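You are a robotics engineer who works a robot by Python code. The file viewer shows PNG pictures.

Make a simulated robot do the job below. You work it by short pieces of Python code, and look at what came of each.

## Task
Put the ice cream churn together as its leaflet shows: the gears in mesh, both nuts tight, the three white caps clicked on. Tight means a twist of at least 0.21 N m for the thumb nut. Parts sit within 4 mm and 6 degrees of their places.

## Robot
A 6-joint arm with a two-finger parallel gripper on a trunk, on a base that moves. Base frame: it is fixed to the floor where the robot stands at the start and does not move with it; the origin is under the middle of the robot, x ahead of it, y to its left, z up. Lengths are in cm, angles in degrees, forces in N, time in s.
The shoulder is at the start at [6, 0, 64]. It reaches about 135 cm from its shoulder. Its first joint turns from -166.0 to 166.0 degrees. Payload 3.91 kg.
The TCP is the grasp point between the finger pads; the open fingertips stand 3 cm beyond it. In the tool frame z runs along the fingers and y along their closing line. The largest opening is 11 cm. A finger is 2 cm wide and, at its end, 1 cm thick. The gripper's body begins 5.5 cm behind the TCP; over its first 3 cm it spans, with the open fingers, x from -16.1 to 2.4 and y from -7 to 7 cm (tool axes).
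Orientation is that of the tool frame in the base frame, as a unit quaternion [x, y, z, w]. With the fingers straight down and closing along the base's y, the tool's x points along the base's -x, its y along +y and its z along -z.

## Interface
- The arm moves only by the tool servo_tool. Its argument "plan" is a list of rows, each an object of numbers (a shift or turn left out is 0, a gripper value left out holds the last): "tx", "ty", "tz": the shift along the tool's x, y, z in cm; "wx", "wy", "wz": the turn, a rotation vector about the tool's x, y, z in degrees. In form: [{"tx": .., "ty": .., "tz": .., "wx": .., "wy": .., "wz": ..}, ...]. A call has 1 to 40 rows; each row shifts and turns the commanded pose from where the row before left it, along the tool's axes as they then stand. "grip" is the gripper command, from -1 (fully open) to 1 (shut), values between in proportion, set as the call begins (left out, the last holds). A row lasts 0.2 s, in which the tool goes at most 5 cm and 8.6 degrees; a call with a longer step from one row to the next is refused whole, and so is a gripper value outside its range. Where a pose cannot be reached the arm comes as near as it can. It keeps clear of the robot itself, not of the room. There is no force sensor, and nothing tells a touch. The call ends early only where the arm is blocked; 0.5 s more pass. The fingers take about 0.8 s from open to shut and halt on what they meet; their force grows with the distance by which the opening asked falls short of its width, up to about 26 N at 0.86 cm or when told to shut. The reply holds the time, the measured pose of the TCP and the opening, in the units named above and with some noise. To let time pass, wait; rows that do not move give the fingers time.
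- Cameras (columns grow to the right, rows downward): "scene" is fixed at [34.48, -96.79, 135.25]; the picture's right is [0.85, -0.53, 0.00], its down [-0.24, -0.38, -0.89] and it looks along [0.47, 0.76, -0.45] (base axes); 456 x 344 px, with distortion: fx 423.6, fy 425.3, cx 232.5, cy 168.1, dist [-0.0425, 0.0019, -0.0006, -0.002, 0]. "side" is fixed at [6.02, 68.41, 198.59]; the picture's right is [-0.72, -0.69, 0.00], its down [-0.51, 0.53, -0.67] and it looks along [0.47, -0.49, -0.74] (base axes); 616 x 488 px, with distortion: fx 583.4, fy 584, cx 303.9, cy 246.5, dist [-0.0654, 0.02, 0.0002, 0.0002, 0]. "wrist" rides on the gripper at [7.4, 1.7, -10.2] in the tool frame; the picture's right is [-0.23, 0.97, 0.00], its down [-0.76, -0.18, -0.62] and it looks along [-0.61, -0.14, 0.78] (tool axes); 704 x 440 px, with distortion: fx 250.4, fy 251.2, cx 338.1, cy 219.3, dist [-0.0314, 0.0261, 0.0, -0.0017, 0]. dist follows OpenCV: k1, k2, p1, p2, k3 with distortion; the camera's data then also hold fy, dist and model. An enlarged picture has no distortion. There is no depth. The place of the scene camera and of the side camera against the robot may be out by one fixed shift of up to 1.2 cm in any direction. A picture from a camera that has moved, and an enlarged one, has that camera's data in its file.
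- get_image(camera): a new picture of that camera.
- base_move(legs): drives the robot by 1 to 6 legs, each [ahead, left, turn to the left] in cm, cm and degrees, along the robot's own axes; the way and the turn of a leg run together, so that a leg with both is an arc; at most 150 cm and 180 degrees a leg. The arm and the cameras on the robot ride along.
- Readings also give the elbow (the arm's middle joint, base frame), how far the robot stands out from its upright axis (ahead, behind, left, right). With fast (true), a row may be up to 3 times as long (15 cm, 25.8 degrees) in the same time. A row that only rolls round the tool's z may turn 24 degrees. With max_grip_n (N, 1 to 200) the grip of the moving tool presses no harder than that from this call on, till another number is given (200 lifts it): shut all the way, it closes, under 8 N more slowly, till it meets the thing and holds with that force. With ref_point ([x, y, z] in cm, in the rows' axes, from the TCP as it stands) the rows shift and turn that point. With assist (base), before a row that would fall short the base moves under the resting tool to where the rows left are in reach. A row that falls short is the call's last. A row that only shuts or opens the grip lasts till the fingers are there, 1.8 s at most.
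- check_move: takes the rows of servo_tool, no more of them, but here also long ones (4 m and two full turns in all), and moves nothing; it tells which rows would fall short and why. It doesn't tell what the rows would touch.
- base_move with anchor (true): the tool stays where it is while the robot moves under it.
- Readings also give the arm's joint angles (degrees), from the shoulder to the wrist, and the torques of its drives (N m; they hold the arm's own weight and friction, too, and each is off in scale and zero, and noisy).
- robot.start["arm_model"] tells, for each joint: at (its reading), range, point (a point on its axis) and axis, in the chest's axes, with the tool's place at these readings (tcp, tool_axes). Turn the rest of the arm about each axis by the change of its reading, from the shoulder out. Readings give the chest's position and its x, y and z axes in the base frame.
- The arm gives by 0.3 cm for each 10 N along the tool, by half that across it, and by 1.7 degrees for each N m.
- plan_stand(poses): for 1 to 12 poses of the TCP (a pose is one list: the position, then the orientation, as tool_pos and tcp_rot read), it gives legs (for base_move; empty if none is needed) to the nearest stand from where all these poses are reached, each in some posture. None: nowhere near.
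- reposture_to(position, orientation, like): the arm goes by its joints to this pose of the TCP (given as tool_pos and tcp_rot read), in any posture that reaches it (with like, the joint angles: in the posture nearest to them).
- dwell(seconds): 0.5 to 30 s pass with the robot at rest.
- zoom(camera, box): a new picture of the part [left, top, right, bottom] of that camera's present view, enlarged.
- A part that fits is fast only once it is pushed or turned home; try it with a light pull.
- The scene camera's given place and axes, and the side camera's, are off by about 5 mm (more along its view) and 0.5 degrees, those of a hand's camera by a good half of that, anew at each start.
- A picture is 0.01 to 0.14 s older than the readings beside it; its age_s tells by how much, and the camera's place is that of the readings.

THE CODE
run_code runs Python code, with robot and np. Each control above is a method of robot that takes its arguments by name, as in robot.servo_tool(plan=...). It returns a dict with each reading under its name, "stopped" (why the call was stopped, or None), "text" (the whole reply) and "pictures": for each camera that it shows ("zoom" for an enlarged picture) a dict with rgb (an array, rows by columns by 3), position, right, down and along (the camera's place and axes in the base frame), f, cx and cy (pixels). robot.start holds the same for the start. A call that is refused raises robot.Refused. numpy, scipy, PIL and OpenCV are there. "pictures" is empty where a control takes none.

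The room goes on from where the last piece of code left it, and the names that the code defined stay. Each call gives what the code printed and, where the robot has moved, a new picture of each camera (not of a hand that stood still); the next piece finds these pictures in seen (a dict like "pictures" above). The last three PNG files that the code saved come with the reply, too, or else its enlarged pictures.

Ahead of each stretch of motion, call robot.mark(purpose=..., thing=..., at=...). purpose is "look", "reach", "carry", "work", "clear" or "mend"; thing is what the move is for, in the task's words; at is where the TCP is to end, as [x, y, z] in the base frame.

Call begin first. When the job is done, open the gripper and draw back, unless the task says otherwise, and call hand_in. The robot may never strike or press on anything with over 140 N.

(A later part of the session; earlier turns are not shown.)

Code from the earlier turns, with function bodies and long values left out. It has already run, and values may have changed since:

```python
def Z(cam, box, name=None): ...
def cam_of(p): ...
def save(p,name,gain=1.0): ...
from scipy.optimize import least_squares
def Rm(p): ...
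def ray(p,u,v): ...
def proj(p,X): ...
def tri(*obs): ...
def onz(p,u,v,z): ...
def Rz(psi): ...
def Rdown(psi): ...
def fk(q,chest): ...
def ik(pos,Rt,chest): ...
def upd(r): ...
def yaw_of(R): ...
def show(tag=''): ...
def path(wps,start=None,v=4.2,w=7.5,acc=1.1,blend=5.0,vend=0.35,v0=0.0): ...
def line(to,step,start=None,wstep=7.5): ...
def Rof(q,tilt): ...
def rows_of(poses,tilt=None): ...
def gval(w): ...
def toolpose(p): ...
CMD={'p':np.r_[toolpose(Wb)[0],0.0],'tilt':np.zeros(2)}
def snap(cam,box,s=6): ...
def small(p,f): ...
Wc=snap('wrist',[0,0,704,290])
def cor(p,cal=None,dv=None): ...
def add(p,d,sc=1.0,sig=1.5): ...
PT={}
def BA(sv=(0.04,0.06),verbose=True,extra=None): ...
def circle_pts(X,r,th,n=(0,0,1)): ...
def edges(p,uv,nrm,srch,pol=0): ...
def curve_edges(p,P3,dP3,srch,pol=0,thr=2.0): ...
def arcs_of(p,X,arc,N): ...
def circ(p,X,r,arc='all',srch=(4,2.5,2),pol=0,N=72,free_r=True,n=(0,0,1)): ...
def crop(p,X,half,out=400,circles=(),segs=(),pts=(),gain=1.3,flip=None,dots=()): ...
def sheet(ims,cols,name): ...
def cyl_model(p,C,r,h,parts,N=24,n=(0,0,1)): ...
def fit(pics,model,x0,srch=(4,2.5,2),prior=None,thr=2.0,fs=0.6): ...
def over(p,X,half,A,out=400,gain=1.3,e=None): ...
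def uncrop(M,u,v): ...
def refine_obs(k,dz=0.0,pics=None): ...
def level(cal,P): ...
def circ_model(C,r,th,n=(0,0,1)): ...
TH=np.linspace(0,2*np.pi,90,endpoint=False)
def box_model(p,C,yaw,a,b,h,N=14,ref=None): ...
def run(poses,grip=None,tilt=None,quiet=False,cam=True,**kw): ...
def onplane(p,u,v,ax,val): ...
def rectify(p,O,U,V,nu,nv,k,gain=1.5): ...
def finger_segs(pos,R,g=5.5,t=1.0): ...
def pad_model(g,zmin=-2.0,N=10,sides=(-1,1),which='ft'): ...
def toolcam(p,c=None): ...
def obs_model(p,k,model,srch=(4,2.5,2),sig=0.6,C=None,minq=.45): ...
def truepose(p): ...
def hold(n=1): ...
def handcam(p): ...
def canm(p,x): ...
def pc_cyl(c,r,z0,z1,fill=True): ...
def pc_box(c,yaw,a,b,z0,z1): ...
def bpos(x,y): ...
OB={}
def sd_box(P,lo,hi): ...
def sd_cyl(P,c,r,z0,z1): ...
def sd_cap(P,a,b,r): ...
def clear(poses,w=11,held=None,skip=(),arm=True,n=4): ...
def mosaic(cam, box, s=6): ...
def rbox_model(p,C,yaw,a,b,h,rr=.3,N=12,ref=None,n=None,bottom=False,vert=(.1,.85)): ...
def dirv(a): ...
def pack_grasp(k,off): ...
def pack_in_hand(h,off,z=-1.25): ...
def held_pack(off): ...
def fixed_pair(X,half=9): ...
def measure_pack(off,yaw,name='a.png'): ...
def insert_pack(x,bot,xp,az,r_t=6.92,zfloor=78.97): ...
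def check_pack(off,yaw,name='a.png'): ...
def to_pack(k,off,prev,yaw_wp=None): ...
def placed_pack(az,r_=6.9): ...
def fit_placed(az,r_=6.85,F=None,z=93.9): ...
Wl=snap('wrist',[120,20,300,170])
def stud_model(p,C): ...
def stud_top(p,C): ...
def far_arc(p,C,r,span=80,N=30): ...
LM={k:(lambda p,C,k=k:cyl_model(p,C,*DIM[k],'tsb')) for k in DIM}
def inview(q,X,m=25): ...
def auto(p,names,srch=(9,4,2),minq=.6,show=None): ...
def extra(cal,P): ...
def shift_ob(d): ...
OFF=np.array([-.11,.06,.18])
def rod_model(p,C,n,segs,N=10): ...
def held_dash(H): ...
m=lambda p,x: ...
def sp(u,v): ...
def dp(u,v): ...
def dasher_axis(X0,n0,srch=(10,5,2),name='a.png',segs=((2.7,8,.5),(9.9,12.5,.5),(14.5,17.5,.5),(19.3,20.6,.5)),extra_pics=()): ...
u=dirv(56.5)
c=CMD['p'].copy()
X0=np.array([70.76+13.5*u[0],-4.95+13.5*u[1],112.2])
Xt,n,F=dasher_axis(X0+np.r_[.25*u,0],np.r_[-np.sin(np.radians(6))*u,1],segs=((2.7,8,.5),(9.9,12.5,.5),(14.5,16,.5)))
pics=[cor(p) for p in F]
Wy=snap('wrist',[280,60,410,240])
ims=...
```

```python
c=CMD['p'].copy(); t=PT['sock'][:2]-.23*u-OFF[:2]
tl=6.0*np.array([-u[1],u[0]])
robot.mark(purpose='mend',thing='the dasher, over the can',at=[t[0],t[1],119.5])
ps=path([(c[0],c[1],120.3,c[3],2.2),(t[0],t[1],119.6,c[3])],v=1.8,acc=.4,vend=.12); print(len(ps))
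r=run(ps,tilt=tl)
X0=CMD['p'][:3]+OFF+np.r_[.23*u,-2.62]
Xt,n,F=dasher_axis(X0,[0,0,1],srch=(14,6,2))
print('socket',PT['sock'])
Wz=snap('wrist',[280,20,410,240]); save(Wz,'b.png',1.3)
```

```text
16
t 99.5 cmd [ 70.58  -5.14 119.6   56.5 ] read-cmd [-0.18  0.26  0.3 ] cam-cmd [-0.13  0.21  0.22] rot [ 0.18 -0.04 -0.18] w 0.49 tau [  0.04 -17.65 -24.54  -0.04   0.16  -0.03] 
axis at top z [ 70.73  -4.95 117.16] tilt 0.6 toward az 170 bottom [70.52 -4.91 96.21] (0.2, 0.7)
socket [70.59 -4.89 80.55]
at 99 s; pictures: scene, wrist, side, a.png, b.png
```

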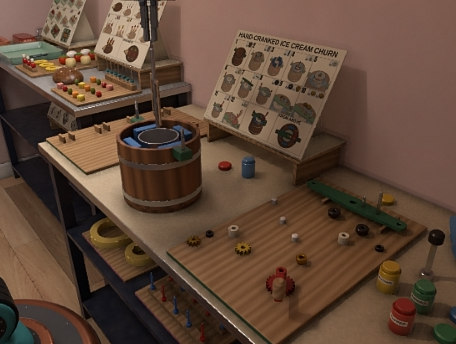

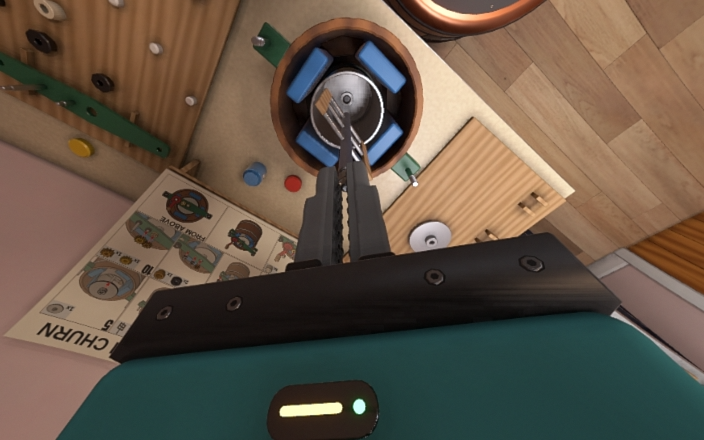

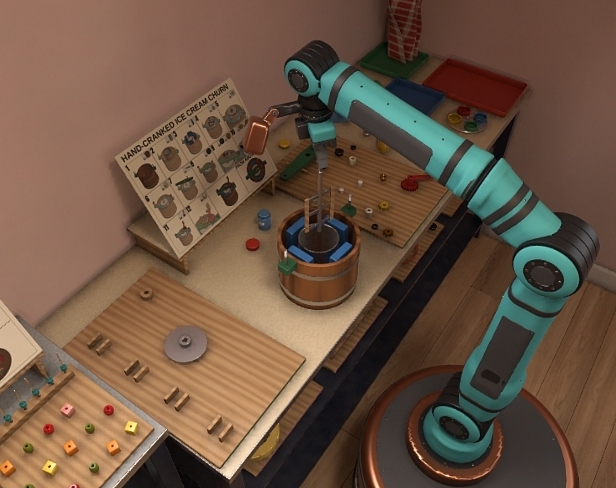

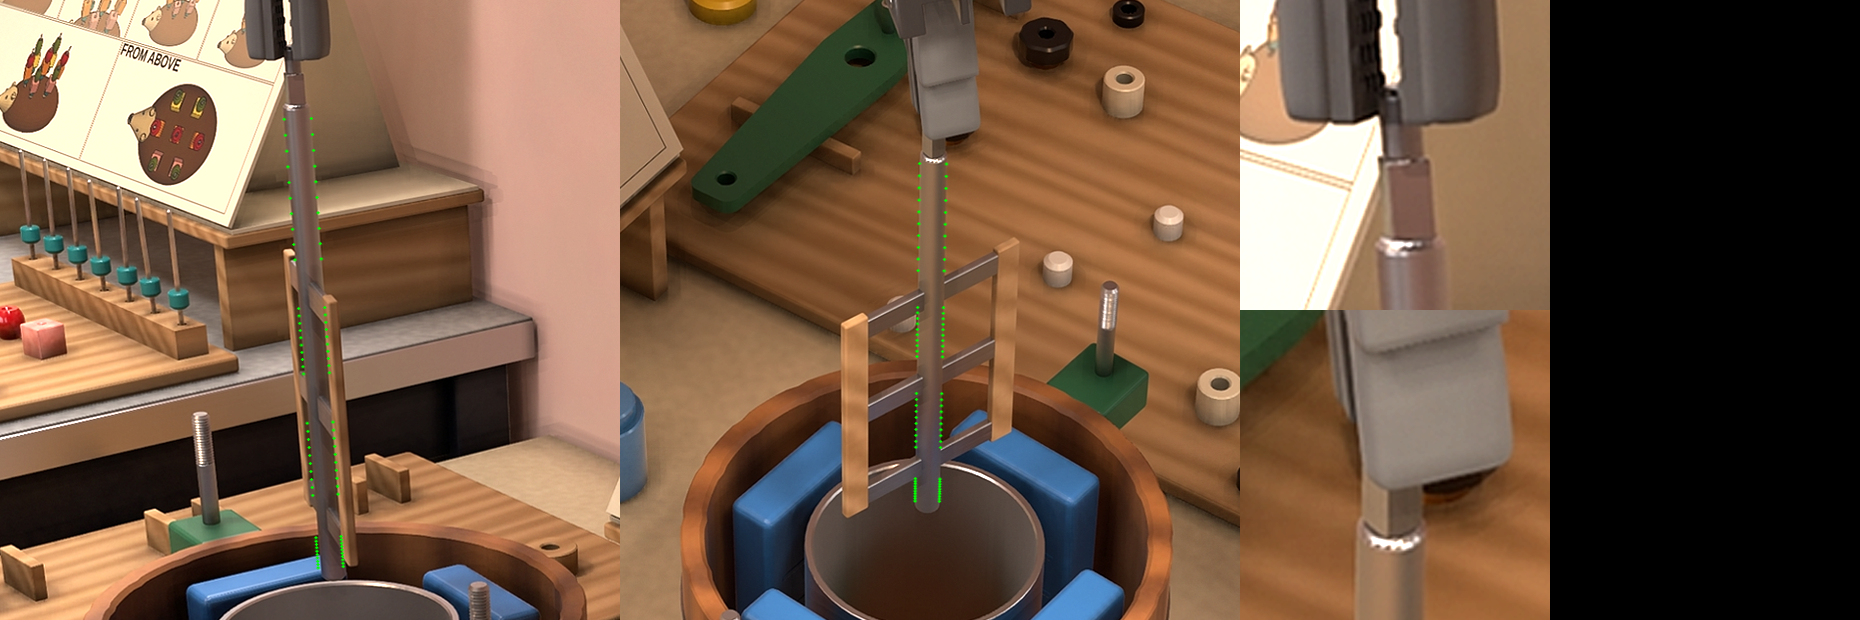

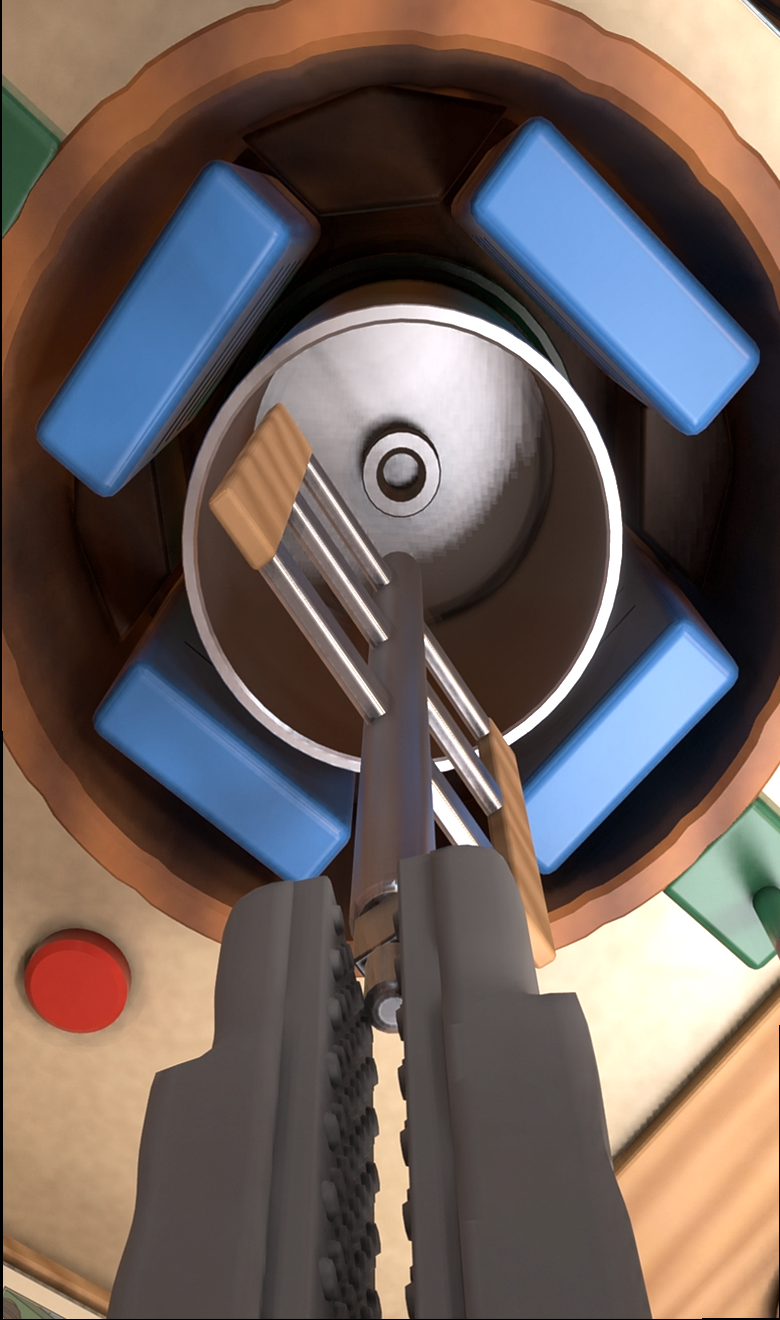

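```python
q=cor(Wz)
a=onz(q,238,531,117.16-8.55); b=onz(q,538,945,117.16-8.55); paz=np.degrees(np.arctan2(*(b-a)[[1,0]])); print(a,b,paz,np.linalg.norm(a-b))
c=CMD['p'].copy(); dyaw=float(np.clip(93.65-paz,-8,8)); dyaw=0 if abs(dyaw)<2 else dyaw
un=dirv(56.5+dyaw); tl=6.0*np.array([-un[1],un[0]])
robot.mark(purpose='carry',thing='the dasher, into the socket of the can',at=[70.6,-5.0,102.9])
r=run(path([(c[0]+.13,c[1]+.0,119.6-(96.21-81.15),c[3]+dyaw)],v=2.0,acc=.45,vend=.12),tilt=tl)
W1=snap('wrist',[280,20,410,240]); q=cor(W1)
sk=fit([q],lambda p,x:circ_model(np.r_[x,80.55],1.15,np.radians(np.linspace(120,350,60))),PT['sock'][:2],srch=(14,6,3,2)); print('socket',sk,fit.q)
zb=81.15
m=lambda p,x:tuple(np.vstack([a,b]) for a,b in zip(cyl_model(p,np.r_[x,zb+1.7],.5,1.6,'b',20),rod_model(p,np.r_[x,zb+1.7],[0,0],[(0.2,1.5,.5)],6)))
ft=fit([q],m,sk,srch=(12,6,3,2)); print('foot',ft,'diff',sk-ft,fit.q)
sheet([crop(q,np.r_[sk,80.55],2.2,800,gain=1.0),over(q,np.r_[sk,80.55],2.2,np.vstack([m(q,ft)[0],circ_model(np.r_[sk,80.55],1.15,TH)[0]]),800,1.0)],2,'a.png')
```

```text
[ 69.89  -8.39 108.61] [ 71.16  -1.06 108.61] 80.14519552206664 7.441378909935924
t 102.2 cmd [ 70.71  -5.14 104.54  64.5 ] read-cmd [-0.11  0.23  0.34] cam-cmd [-0.08  0.17  0.13] rot [ 0.05  0.03 -0.06] w 0.49 tau [ -0.28 -16.45 -25.65   0.13  -0.1    0.04] 
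socket [70.64 -4.85] (0.18, 0.73)
foot [70.53 -4.94] diff [0.11 0.09] (0.19, 0.72)
at 102 s; pictures: scene, wrist, side, a.png
```

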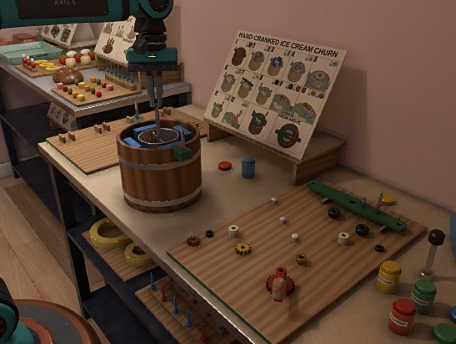

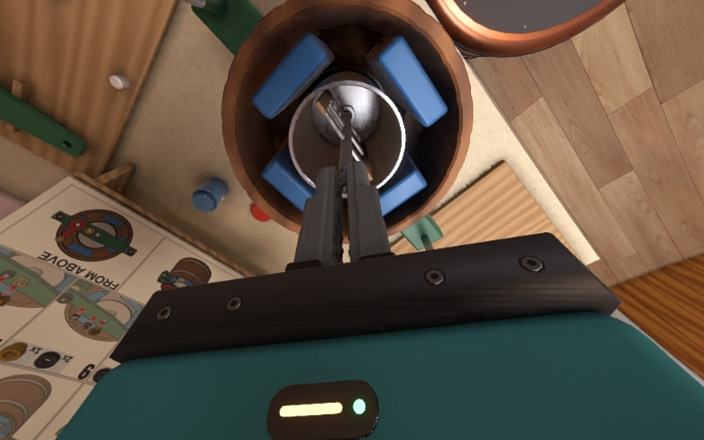

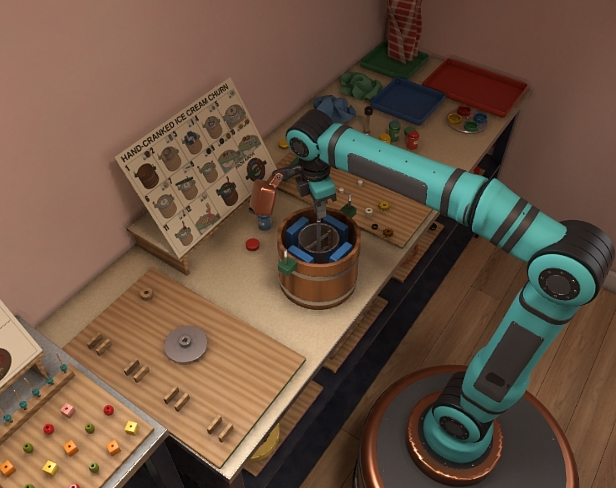

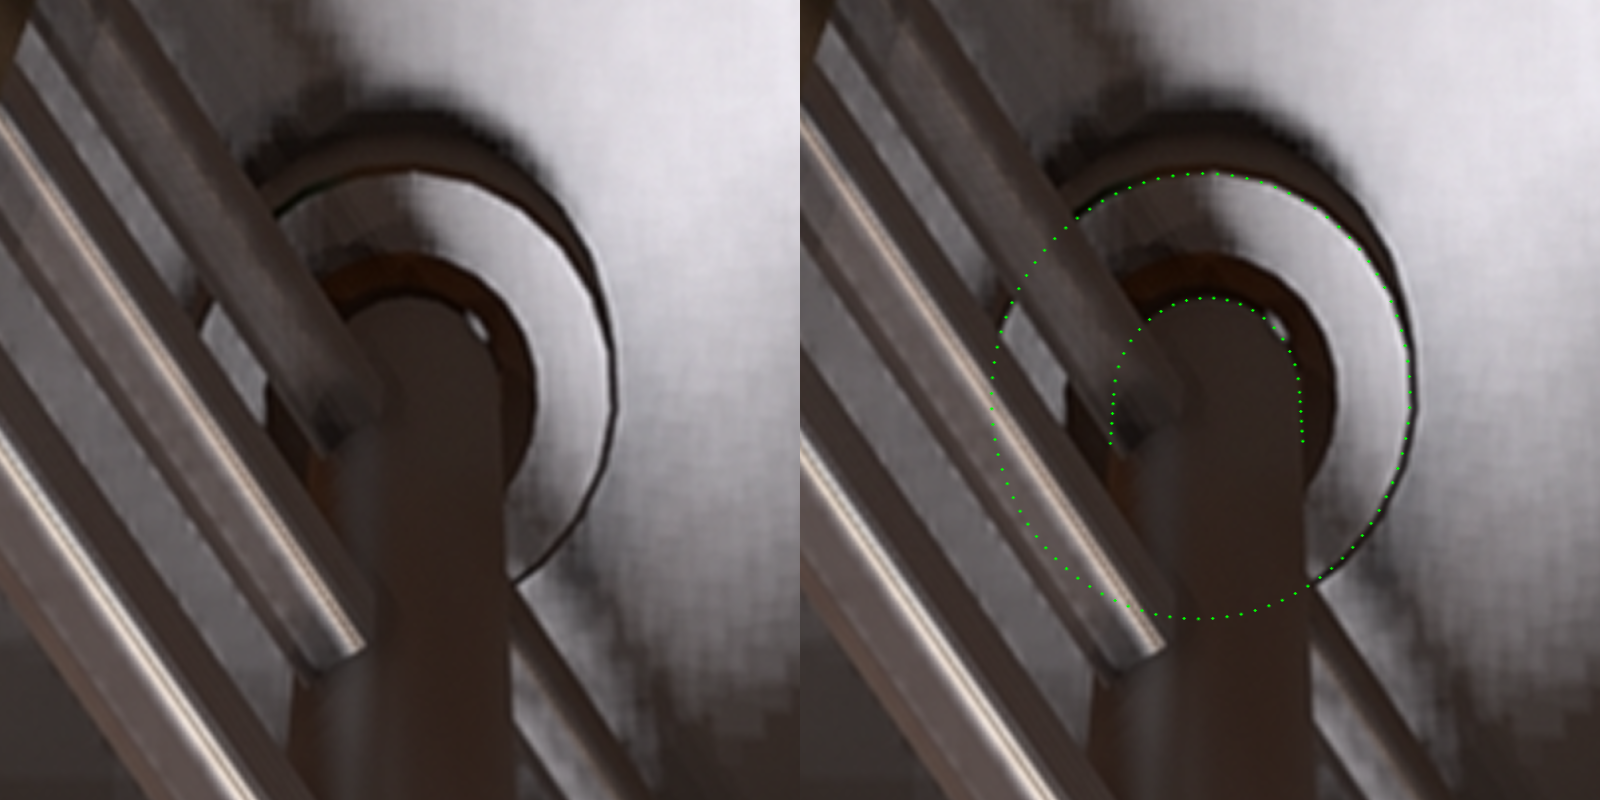

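```python
c=CMD['p'].copy(); yw=c[3]+5.5; un=dirv(yw); tl=6.0*np.array([-un[1],un[0]])
p1=np.array([c[0]+.12,c[1]+.08,c[2]-.25,c[3]+3]); p2=np.array([p1[0],p1[1],c[2]-1.25,yw]); p3=np.array([p1[0]-.1,p1[1]+.02,c[2]-1.9,yw])
r=run([p1]+line(p2,.35,start=p1)+line(p3,.33,start=p2),tilt=tl)
def top_fit(z,x0,name='a.png',segs=((.55,1.0,.275),(2.5,5.5,.5))):
    F=fixed_pair(np.r_[x0,z-2],5); pics=[cor(p) for p in F]
    def m(p,x):
        n=(x[:2]-PT['sock'][:2])/20.95
        return rod_model(p,np.r_[x[:2],z],n,segs,14)
    x=fit(pics,m,x0,srch=(7,4,2)); print('top',x,'off socket',x-PT['sock'][:2],fit.q)
    sheet([over(p,np.r_[x,z-2],3.5,np.vstack([m(p,x)[0],circle_pts(np.r_[x,z-2.25],.42,TH[::3]),circle_pts(np.r_[x,z],.17,TH[::6])]),700,1.5) for p in pics],2,name)
    return x
x=top_fit(100.35,PT['sock'][:2]+[.1,0])
W2=snap('wrist',[290,60,410,200]); q=cor(W2); save(crop(q,PT['sock'],2.5,700,gain=1.1),'b.png')
```

```text
t 103.8 cmd [ 70.73  -5.04 102.64  70.  ] read-cmd [-0.11  0.13  0.64] cam-cmd [-0.05  0.21  0.57] rot [ 0.06  0.13 -0.31] w 0.49 tau [ -0.55 -12.1  -21.63   0.07  -0.05  -0.01] 
top [70.66 -4.81] off socket [0.07 0.08] (0.2, 0.63)
at 104 s; pictures: scene, wrist, side, a.png, b.png
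```

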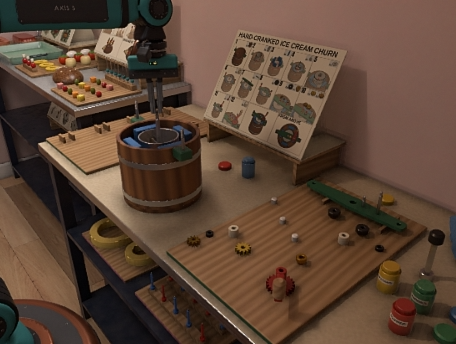

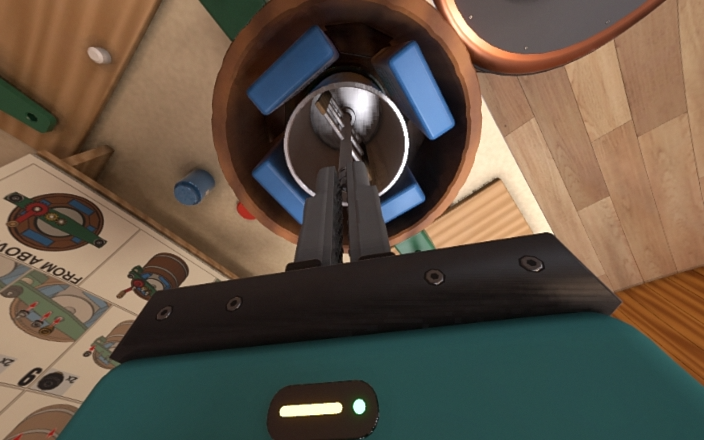

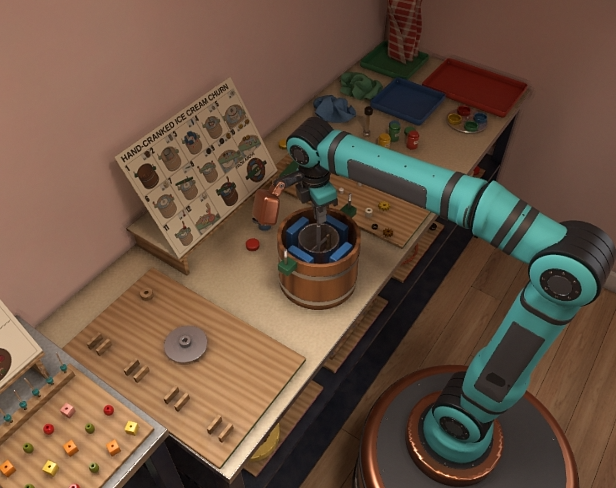

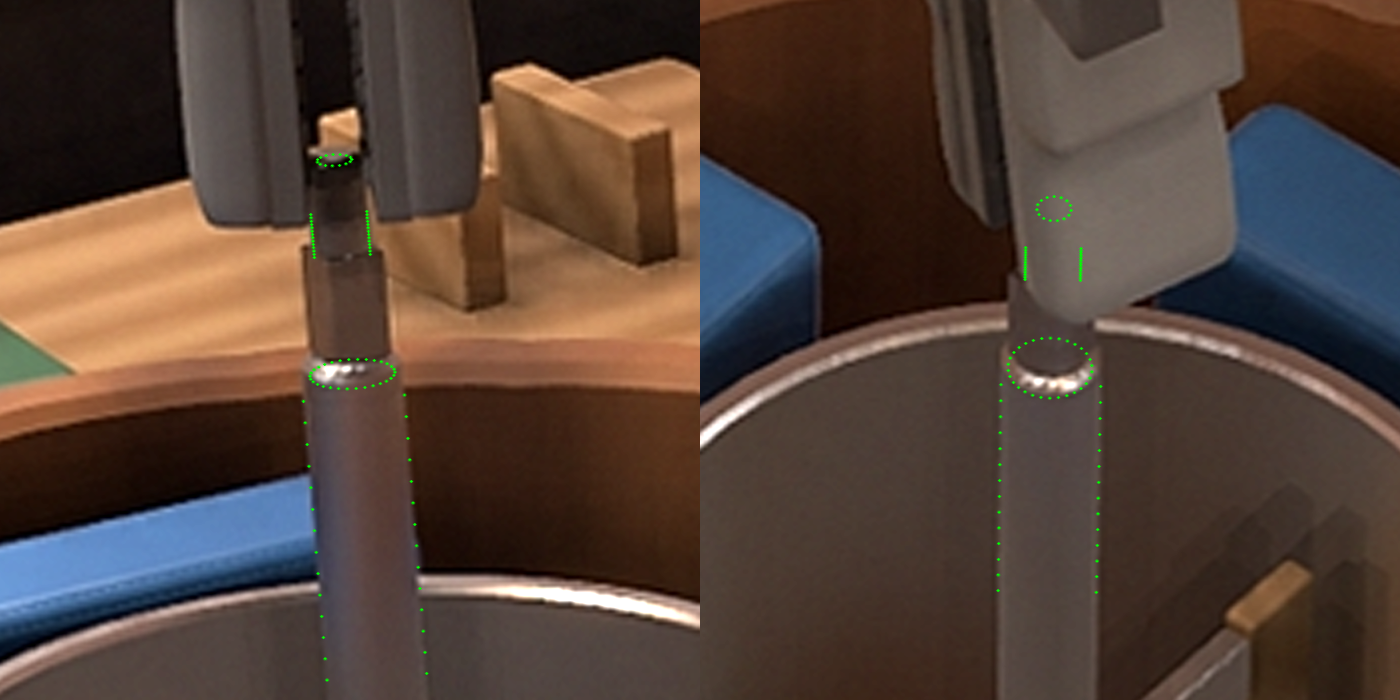

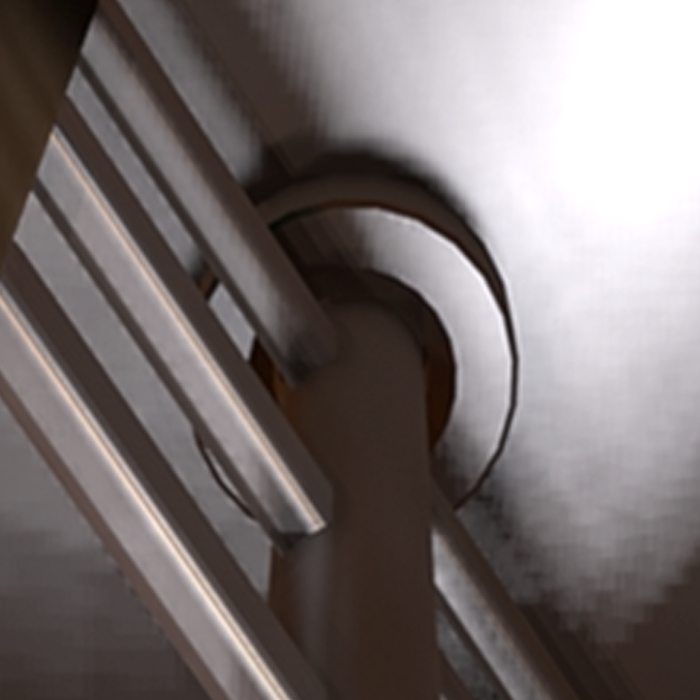

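```python
c=CMD['p'].copy()
robot.mark(purpose='clear',thing='the dasher',at=[c[0],c[1],107])
r=run([c+[-.05,-.06,.28,0]])
r=run(hold(),grip=5.0)
OB['dash']=np.vstack([pc_cyl(PT['sock'],.5,85,100.5)])
OFFL=np.array([-.11,.17,.2]); g=np.r_[PT['lid'][:2],83.45]-OFFL; c=CMD['p'].copy()
ps=path([(c[0],c[1],107.5,c[3],3),(78.5,26,103,35,9),(g[0],g[1],92,30,4),(g[0],g[1],g[2],30)],vend=.25)
clear(ps,5,n=8)
robot.mark(purpose='reach',thing='the lid',at=list(g+OFFL))
r=run(ps,tilt=[0,-.1])
W3=snap('wrist',[200,40,500,280]); h=handcam(W3)
def lid_model(p,C,n=(0,0,1)):
    n=np.array(n,float)/np.linalg.norm(n); v=np.array(p['position'])-C; a0=np.arctan2(v[1],v[0])
    a=circ_model(C,1.31,a0+np.pi+np.radians(np.linspace(-60,60,24)),n)
    return a
xl=fit([h],lambda p,x:lid_model(p,np.r_[x,81.57-83.45]),[0,0],srch=(20,8,3)); print('lid in hand',xl,fit.q)
save(over(h,[0,0,-2.5],6.5,lid_model(h,np.r_[xl,-1.88])[0],800,1.1),'b.png')
x=top_fit(100.47,PT['sock'][:2]+[.0,0])
```

```text
t 104.3 cmd [ 70.68  -5.1  102.92  70.  ] read-cmd [-0.07  0.17  0.36] cam-cmd [-0.01  0.26  0.29] rot [ 0.09  0.18 -0.31] w 0.49 tau [  0.43 -14.57 -24.81   0.09  -0.07  -0.04] 
t 105.1 cmd [ 70.68  -5.1  102.92  70.  ] read-cmd [-0.05  0.24  0.32] cam-cmd [-0.3   0.11  0.29] rot [ 0.11  0.34 -0.29] w 4.98 tau [ -1.26 -14.84 -25.12   0.12   0.1    0.1 ] 
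rows 18 clear: [('finger', 'lid', -0.01, 18.0), ('finger', 'dash', 1.88, 0.0), ('finger', 'studL', 3.0, 6.5), ('finger', 'can', 5.7, 0.0), ('finger', 'p1', 6.24, 0.0), ('finger', 'p2', 6.3, 0.0), ('body', 'neigh', 6.74, 18.0), ('finger', 'p3', 6.77, 0.0)]
t 109.2 cmd [78.95 32.39 83.25 30.  ] read-cmd [-0.06  0.28  0.29] cam-cmd [-0.05  0.32  0.33] rot [ 0.09  0.24 -0.07] w 4.98 tau [ -0.38 -39.94 -23.68   0.06  -0.24  -0.01] 
lid in hand [ 0.04 -0.05] (0.13, 1.0)
top [70.59 -5.5 ] off socket [-0.01 -0.62] (0.56, 0.2)
at 109 s; pictures: scene, wrist, side, b.png, a.png
```

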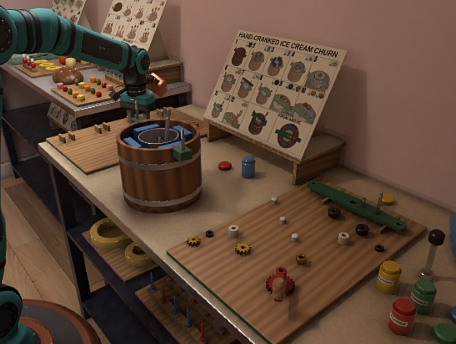

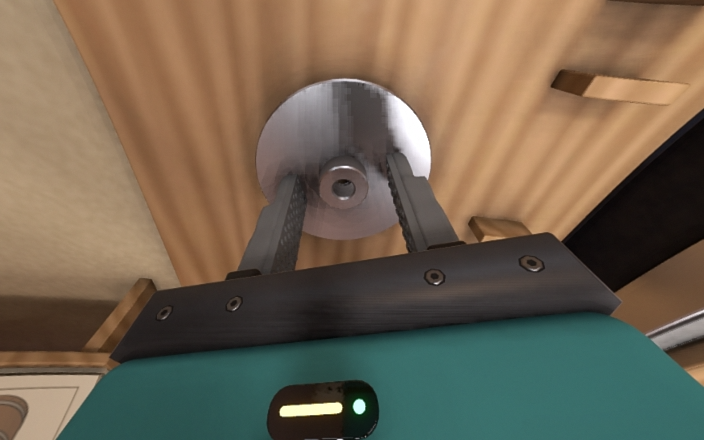

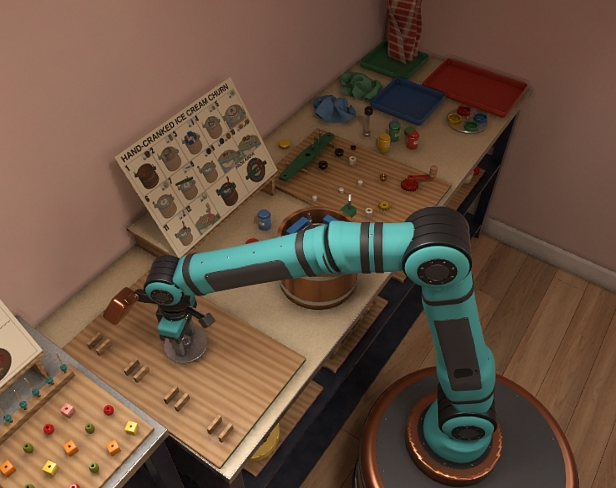

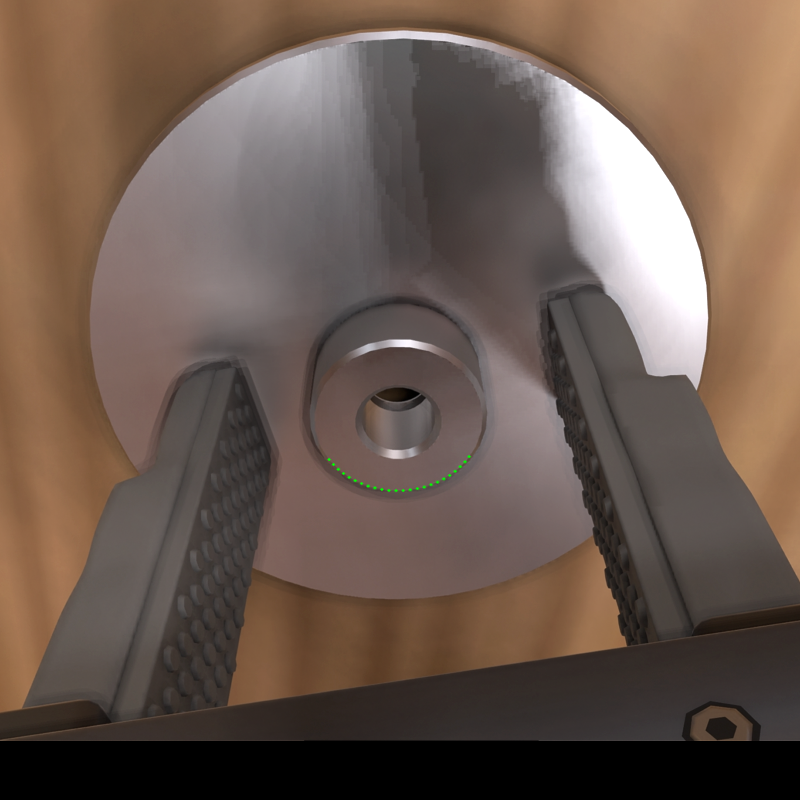

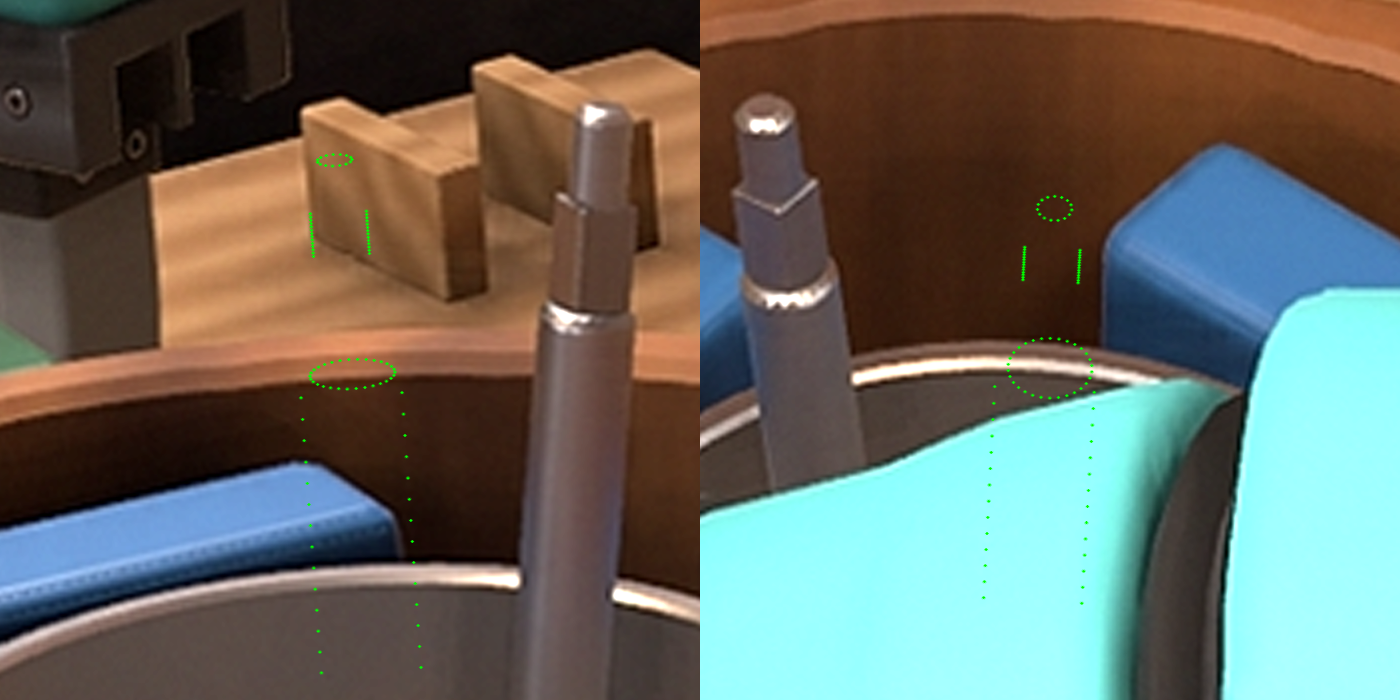

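```python
F=fixed_pair([73.5,-5,98],6); pics=[cor(p) for p in F]
def dash_top(pics,x0,segs=((.25,1.0,.275),(2.5,4.5,.5)),srch=(10,5,2)):
    foot=np.r_[PT['sock'][:2],80.2]
    def axis(x):
        n=np.r_[(x[:2]-foot[:2])/20.27,0]; n[2]=np.sqrt(1-n@n); return foot+20.27*n,n
    def m(p,x):
        X,n=axis(x); return rod_model(p,X,n[:2]/n[2],segs,14)
    x=fit(pics,m,x0,srch=srch); X,n=axis(x); print('top',X,'lean %.1f az %.0f'%(np.degrees(np.arccos(n[2])),np.degrees(np.arctan2(n[1],n[0]))),fit.q)
    return X,n,[over(p,X-2*n,3.5,np.vstack([m(p,x)[0],circle_pts(X-2.25*n,.42,TH[::3],n),circle_pts(X,.17,TH[::6],n)]),600,1.5) for p in pics]
Xd,nd,ims=dash_top(pics,[73.9,-4.5])
ims.append(crop(h,[0.04,-.05,-2.4],1.5,600,gain=1.5,circles=[([0.04,-.05,-1.88],.68),([0.04,-.05,-2.0],.56),([0.04,-.05,-3.5],.56),([0.04,-.05,-3.65],.68)]))
sheet(ims,3,'a.png')
sheet([crop(cor(Wc),PT['lid']-[0,0,1.8],6,900,gain=1.5),crop(cor(Wl),PT['lid']-[0,0,1.8],6,900,gain=1.5)],2,'b.png')
```

```text
code62:5: RuntimeWarning: invalid value encountered in sqrt
  n=np.r_[(x[:2]-foot[:2])/20.27,0]; n[2]=np.sqrt(1-n@n); return foot+20.27*n,n
top [ 73.82  -4.74 100.21] lean 9.2 az 3 (0.36, 0.65)
at 109 s; pictures: a.png, b.png
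```

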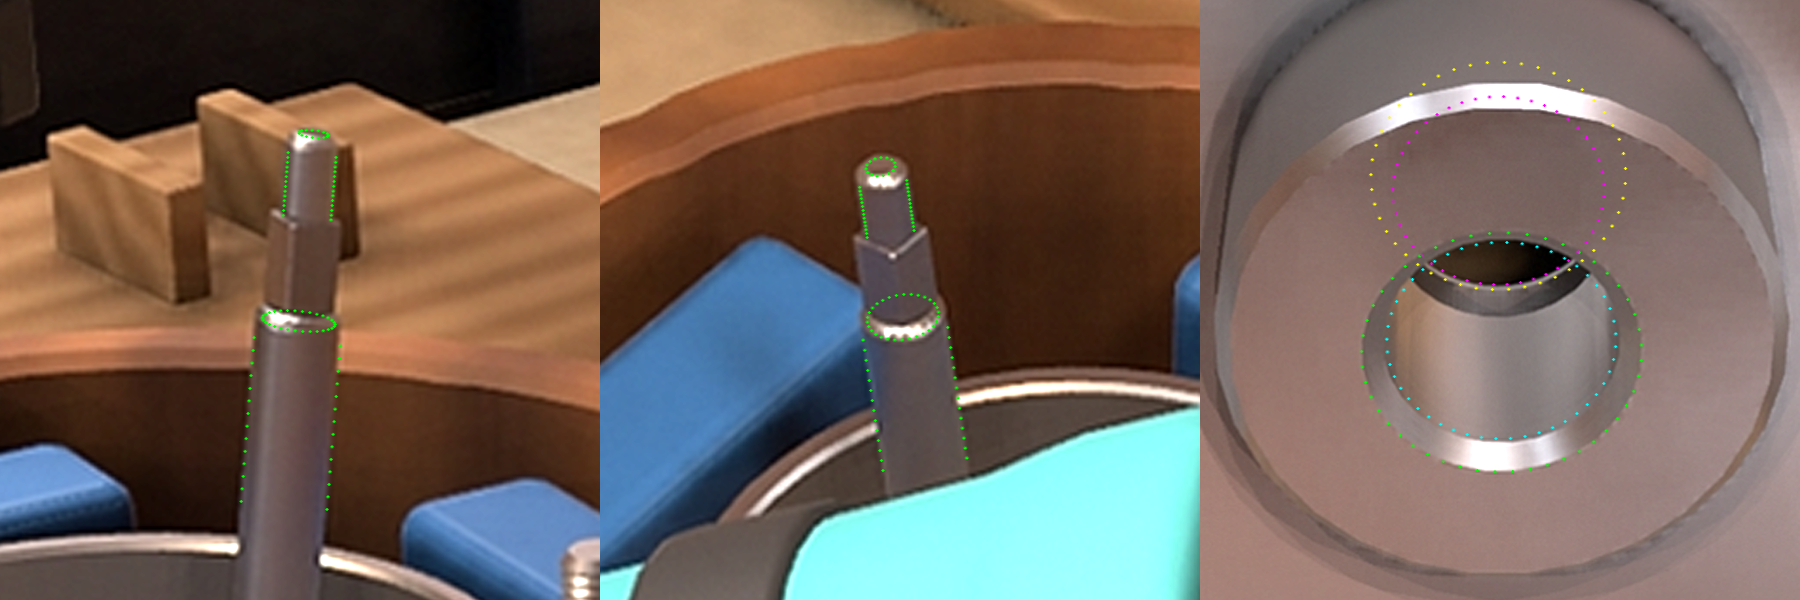

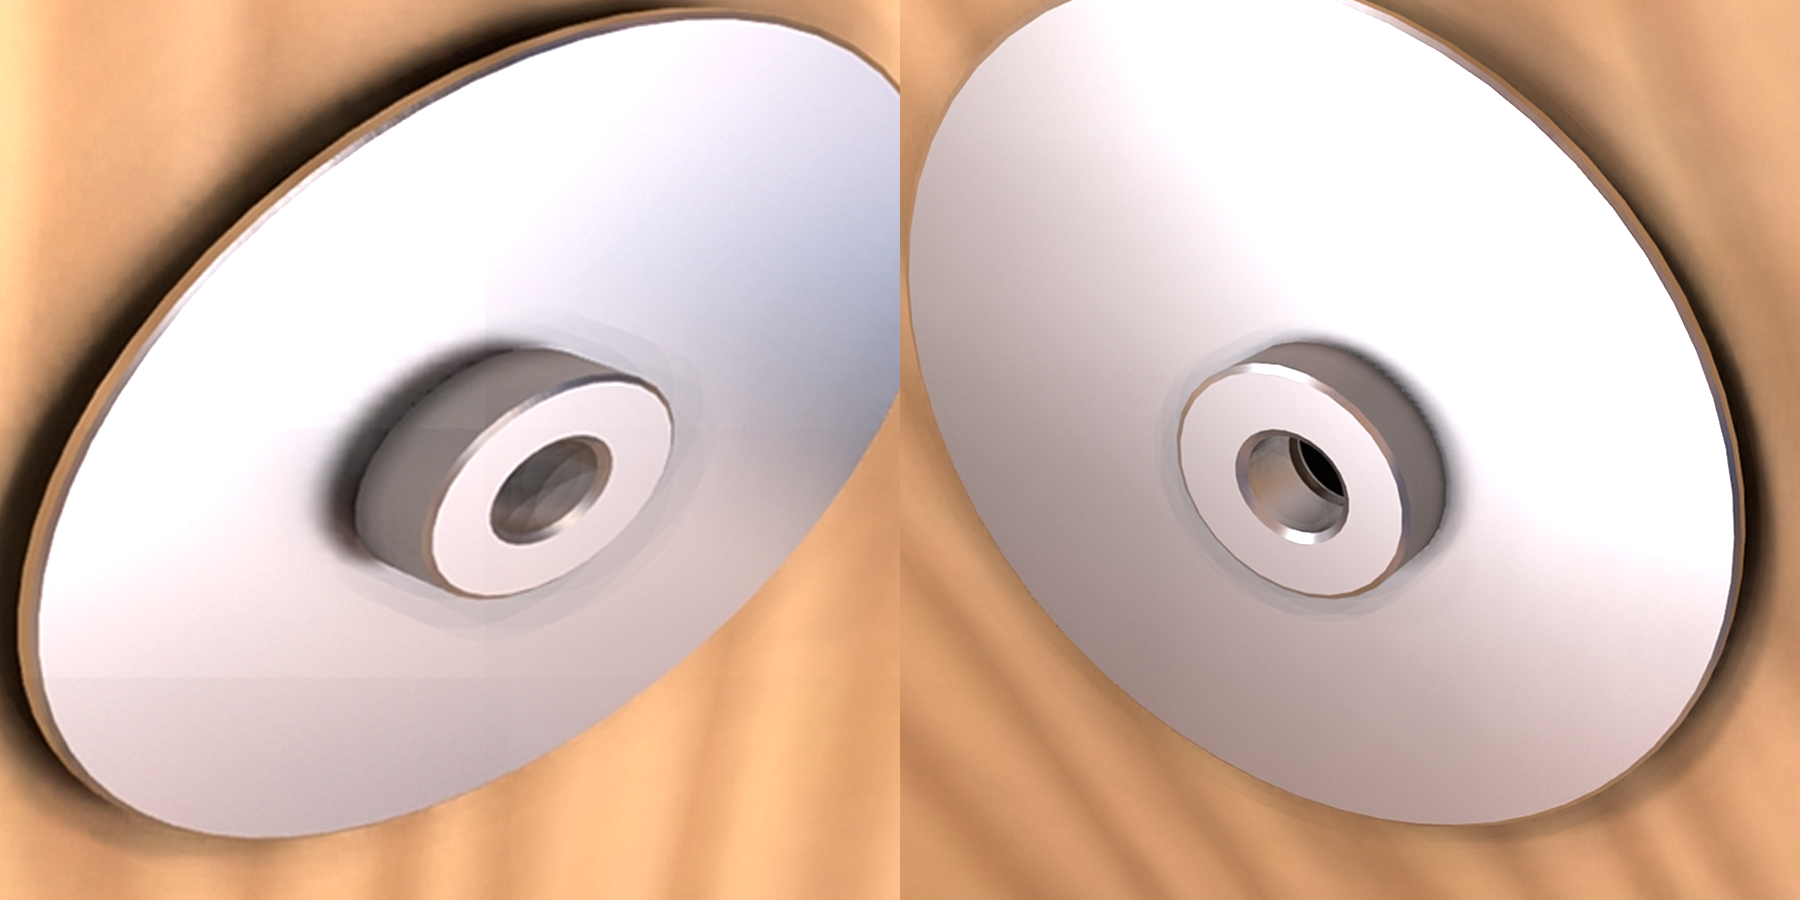

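```python
r=run(hold(),grip=0)
OB['dash']=np.vstack([Xd-nd*t for t in np.arange(0,8,.4)])
def held_lid(H): return sd_cyl(H,[0,0],5.15,-4.45,-3.3)
c=CMD['p'].copy(); t=Xd[:2]-OFF[:2]
ps=path([(c[0],c[1],92,30,5),(78,20,106.5,22,8),(t[0],t[1],106.3,15,1.5),(t[0],t[1],105.4,15)],acc=.8,v=3.8,vend=.2)
clear(ps,2.7,held_lid,skip=['lid'],n=8)
robot.mark(purpose='carry',thing='the lid, over the dasher shaft onto the can',at=[70.58,-4.88,97.6])
r=run(ps)
def lid_fit(C,name='a.png',srch=(7,4,2)):
    """C: centre of the disc's top face"""
    F=fixed_pair(C,7); pics=[cor(p) for p in F]
    def m(p,x):
        n=np.r_[x[3:5],1]; X=x[:3]; a=cyl_model(p,X-[0,0,.06],5.14,.24,'tb',40,n)
        return a
    x=fit(pics,m,np.r_[C,0,0],srch=srch,prior=lambda y:y[3:]/.02); print('lid',x[:3],'tilt',np.degrees(x[3:]),fit.q)
    sheet([over(p,x[:3]-[0,0,1],6.5,m(p,x)[0],900,1.5) for p in pics],2,name); return x,pics
xl,pics=lid_fit(CMD['p'][:3]+OFF+[0.04,0,-3.3])
```

```text
t 110.0 cmd [78.95 32.39 83.25 30.  ] read-cmd [-0.04  0.27  0.27] cam-cmd [-0.03  0.31  0.3 ] rot [ 0.09  0.19 -0.06] w 2.55 tau [  0.29 -38.98 -23.87   0.02  -0.4    0.01] 
rows 19 clear: [('held', 'dash', 0.74, 19.0), ('held', 'studL', 2.17, 13.5), ('finger', 'dash', 2.53, 19.0), ('finger', 'studL', 5.14, 14.0), ('held', 'bucket', 6.18, 19.0), ('held', 'can', 6.59, 19.0), ('body', 'neigh', 6.74, 0.0), ('held', 'p1', 6.89, 19.0)]
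t 114.3 cmd [ 73.93  -4.8  105.4   15.  ] read-cmd [0.04 0.17 0.22] cam-cmd [-0.03  0.21  0.22] rot [-0.08  0.4  -0.13] w 2.54 tau [ -0.42 -19.07 -25.82   0.05  -0.28   0.04] 
lid [ 73.9   -4.78 102.41] tilt [ 0.55 -0.53] (0.32, 0.63)
at 114 s; pictures: scene, wrist, side, a.png
```

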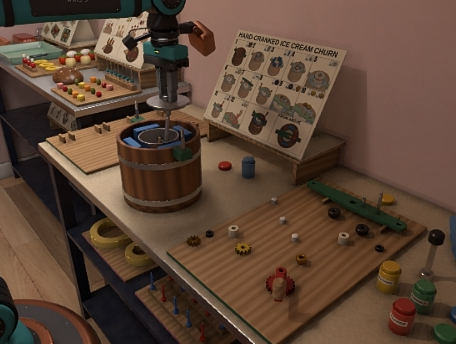

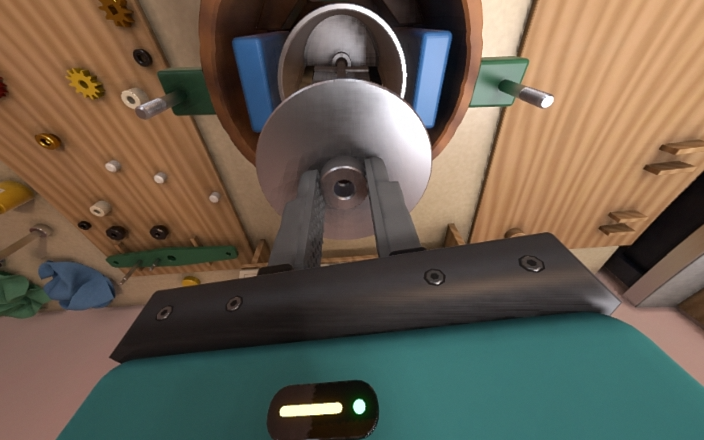

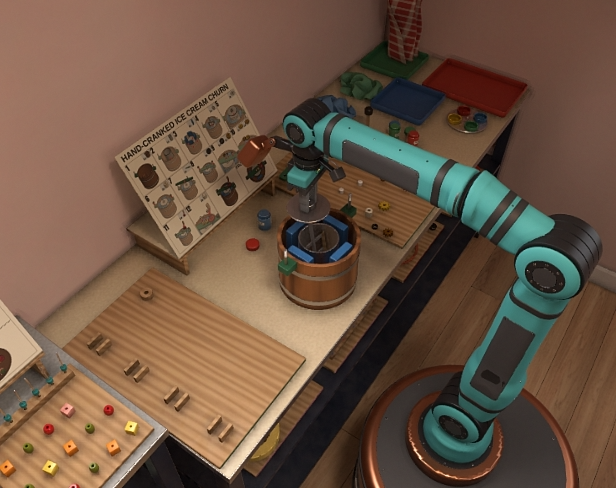

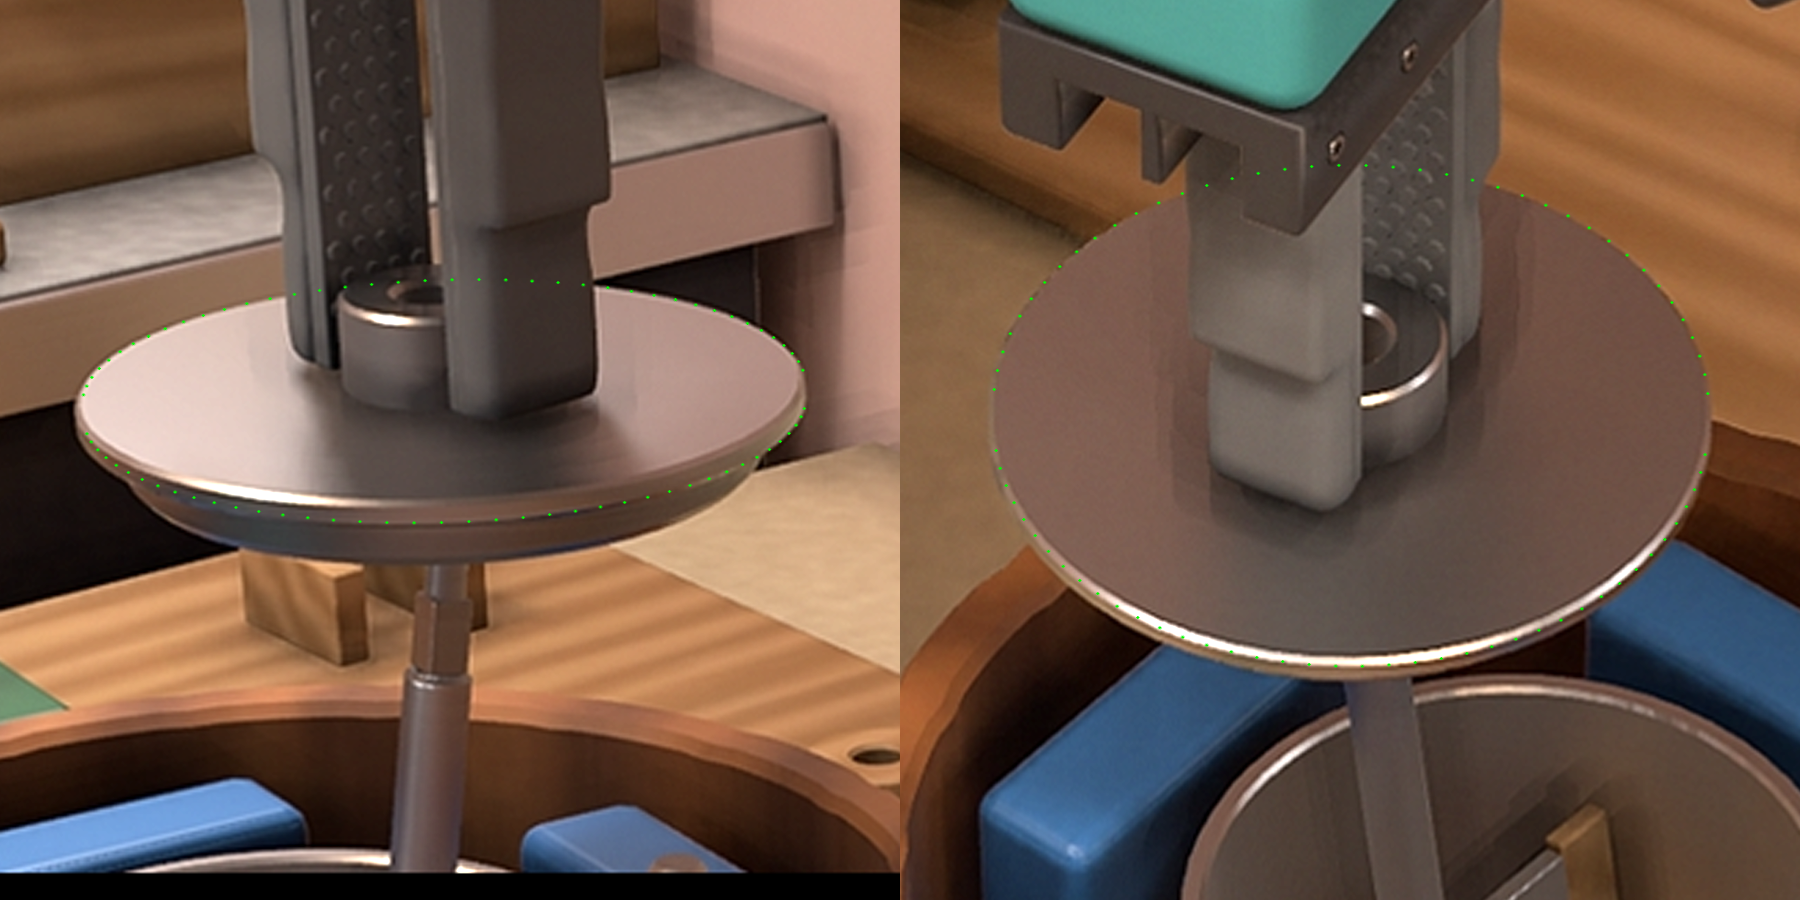

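```python
def localize(p,names,srch=(14,6,2),minq=.55,verbose=True,sv=(.08,.12)):
    """solve the wrist picture's own small pose error from known landmarks"""
    p['dv']=np.zeros(6)
    # start from the commanded pose, which is less noisy than a single reading
    for it in range(2):
        q=cor(p); ob=[]
        for k in names:
            if not inview(q,PT[k]): continue
            C=PT[k]
            try: x=fit([q],lambda p,x:LM[k](p,np.r_[x,C[2]]),C[:2],srch=srch if it==0 else (5,2))
            except Exception: continue
            if fit.q[1]>=minq and np.linalg.norm(x-C[:2])<.5: ob.append((k,proj(q,np.r_[x,C[2]])))
        def f(d): return np.concatenate([(proj(cor(p,dv=d),PT[k])-uv)/(.015*p['f']/np.linalg.norm(PT[k]-p['position'])+.5) for k,uv in ob]+[d/np.r_[[sv[0]]*3,[sv[1]]*3]])
        s=least_squares(f,p['dv'],loss='soft_l1',f_scale=2); p['dv']=s.x
    pos,R=truepose(p)
    if verbose: print('loc',[k for k,_ in ob],'res',np.abs(s.fun[:-6]).max().round(1) if ob else None,'pos-cmd',pos-p['cmd'][:3],'rot',(R*Rdown(p['cmd'][3]).inv()).as_rotvec(degrees=True))
    return pos,R
W4=snap('wrist',[0,0,600,260])
pos,R=localize(W4,['studL','studR','spB','wA','wB','cap1','cap2','cap3','bush'])
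q=cor(W4); zt=pos[2]-1.9
xh=fit([q],lambda p,x:circ_model(x[:3],.68,TH),np.r_[pos[:2],zt],srch=(8,3,2),prior=lambda y:np.array([(y[2]-zt)/.03])); print('hole',xh,fit.q)
xe=fit([q],lambda p,x:tuple(np.vstack([a,b]) for a,b in zip(cyl_model(p,x[:3]-[0,0,1.46],5.17,.24,'tb',40),circ_model(x[:3],.68,TH[::2]))),xh,srch=(8,3,2)); print('hub top from disc and hole',xe,fit.q)
print('tip',Xd)
save(over(q,xe-[0,0,1.5],6.5,np.vstack([cyl_model(q,xe-[0,0,1.46],5.17,.24,'tb',40)[0],circ_model(xe,.68,TH[::2])[0]]),800,1.1),'a.png')
```

```text
loc ['studL', 'spB', 'wA', 'wB', 'cap1', 'cap2', 'cap3', 'bush'] res 0.5 pos-cmd [-0.06  0.15  0.18] rot [-0.12  0.34 -0.08]
hole [ 73.94  -4.66 103.66] (0.1, 0.93)
hub top from disc and hole [ 73.9   -4.66 103.72] (0.37, 0.5)
tip [ 73.82  -4.74 100.21]
at 114 s; pictures: a.png
```

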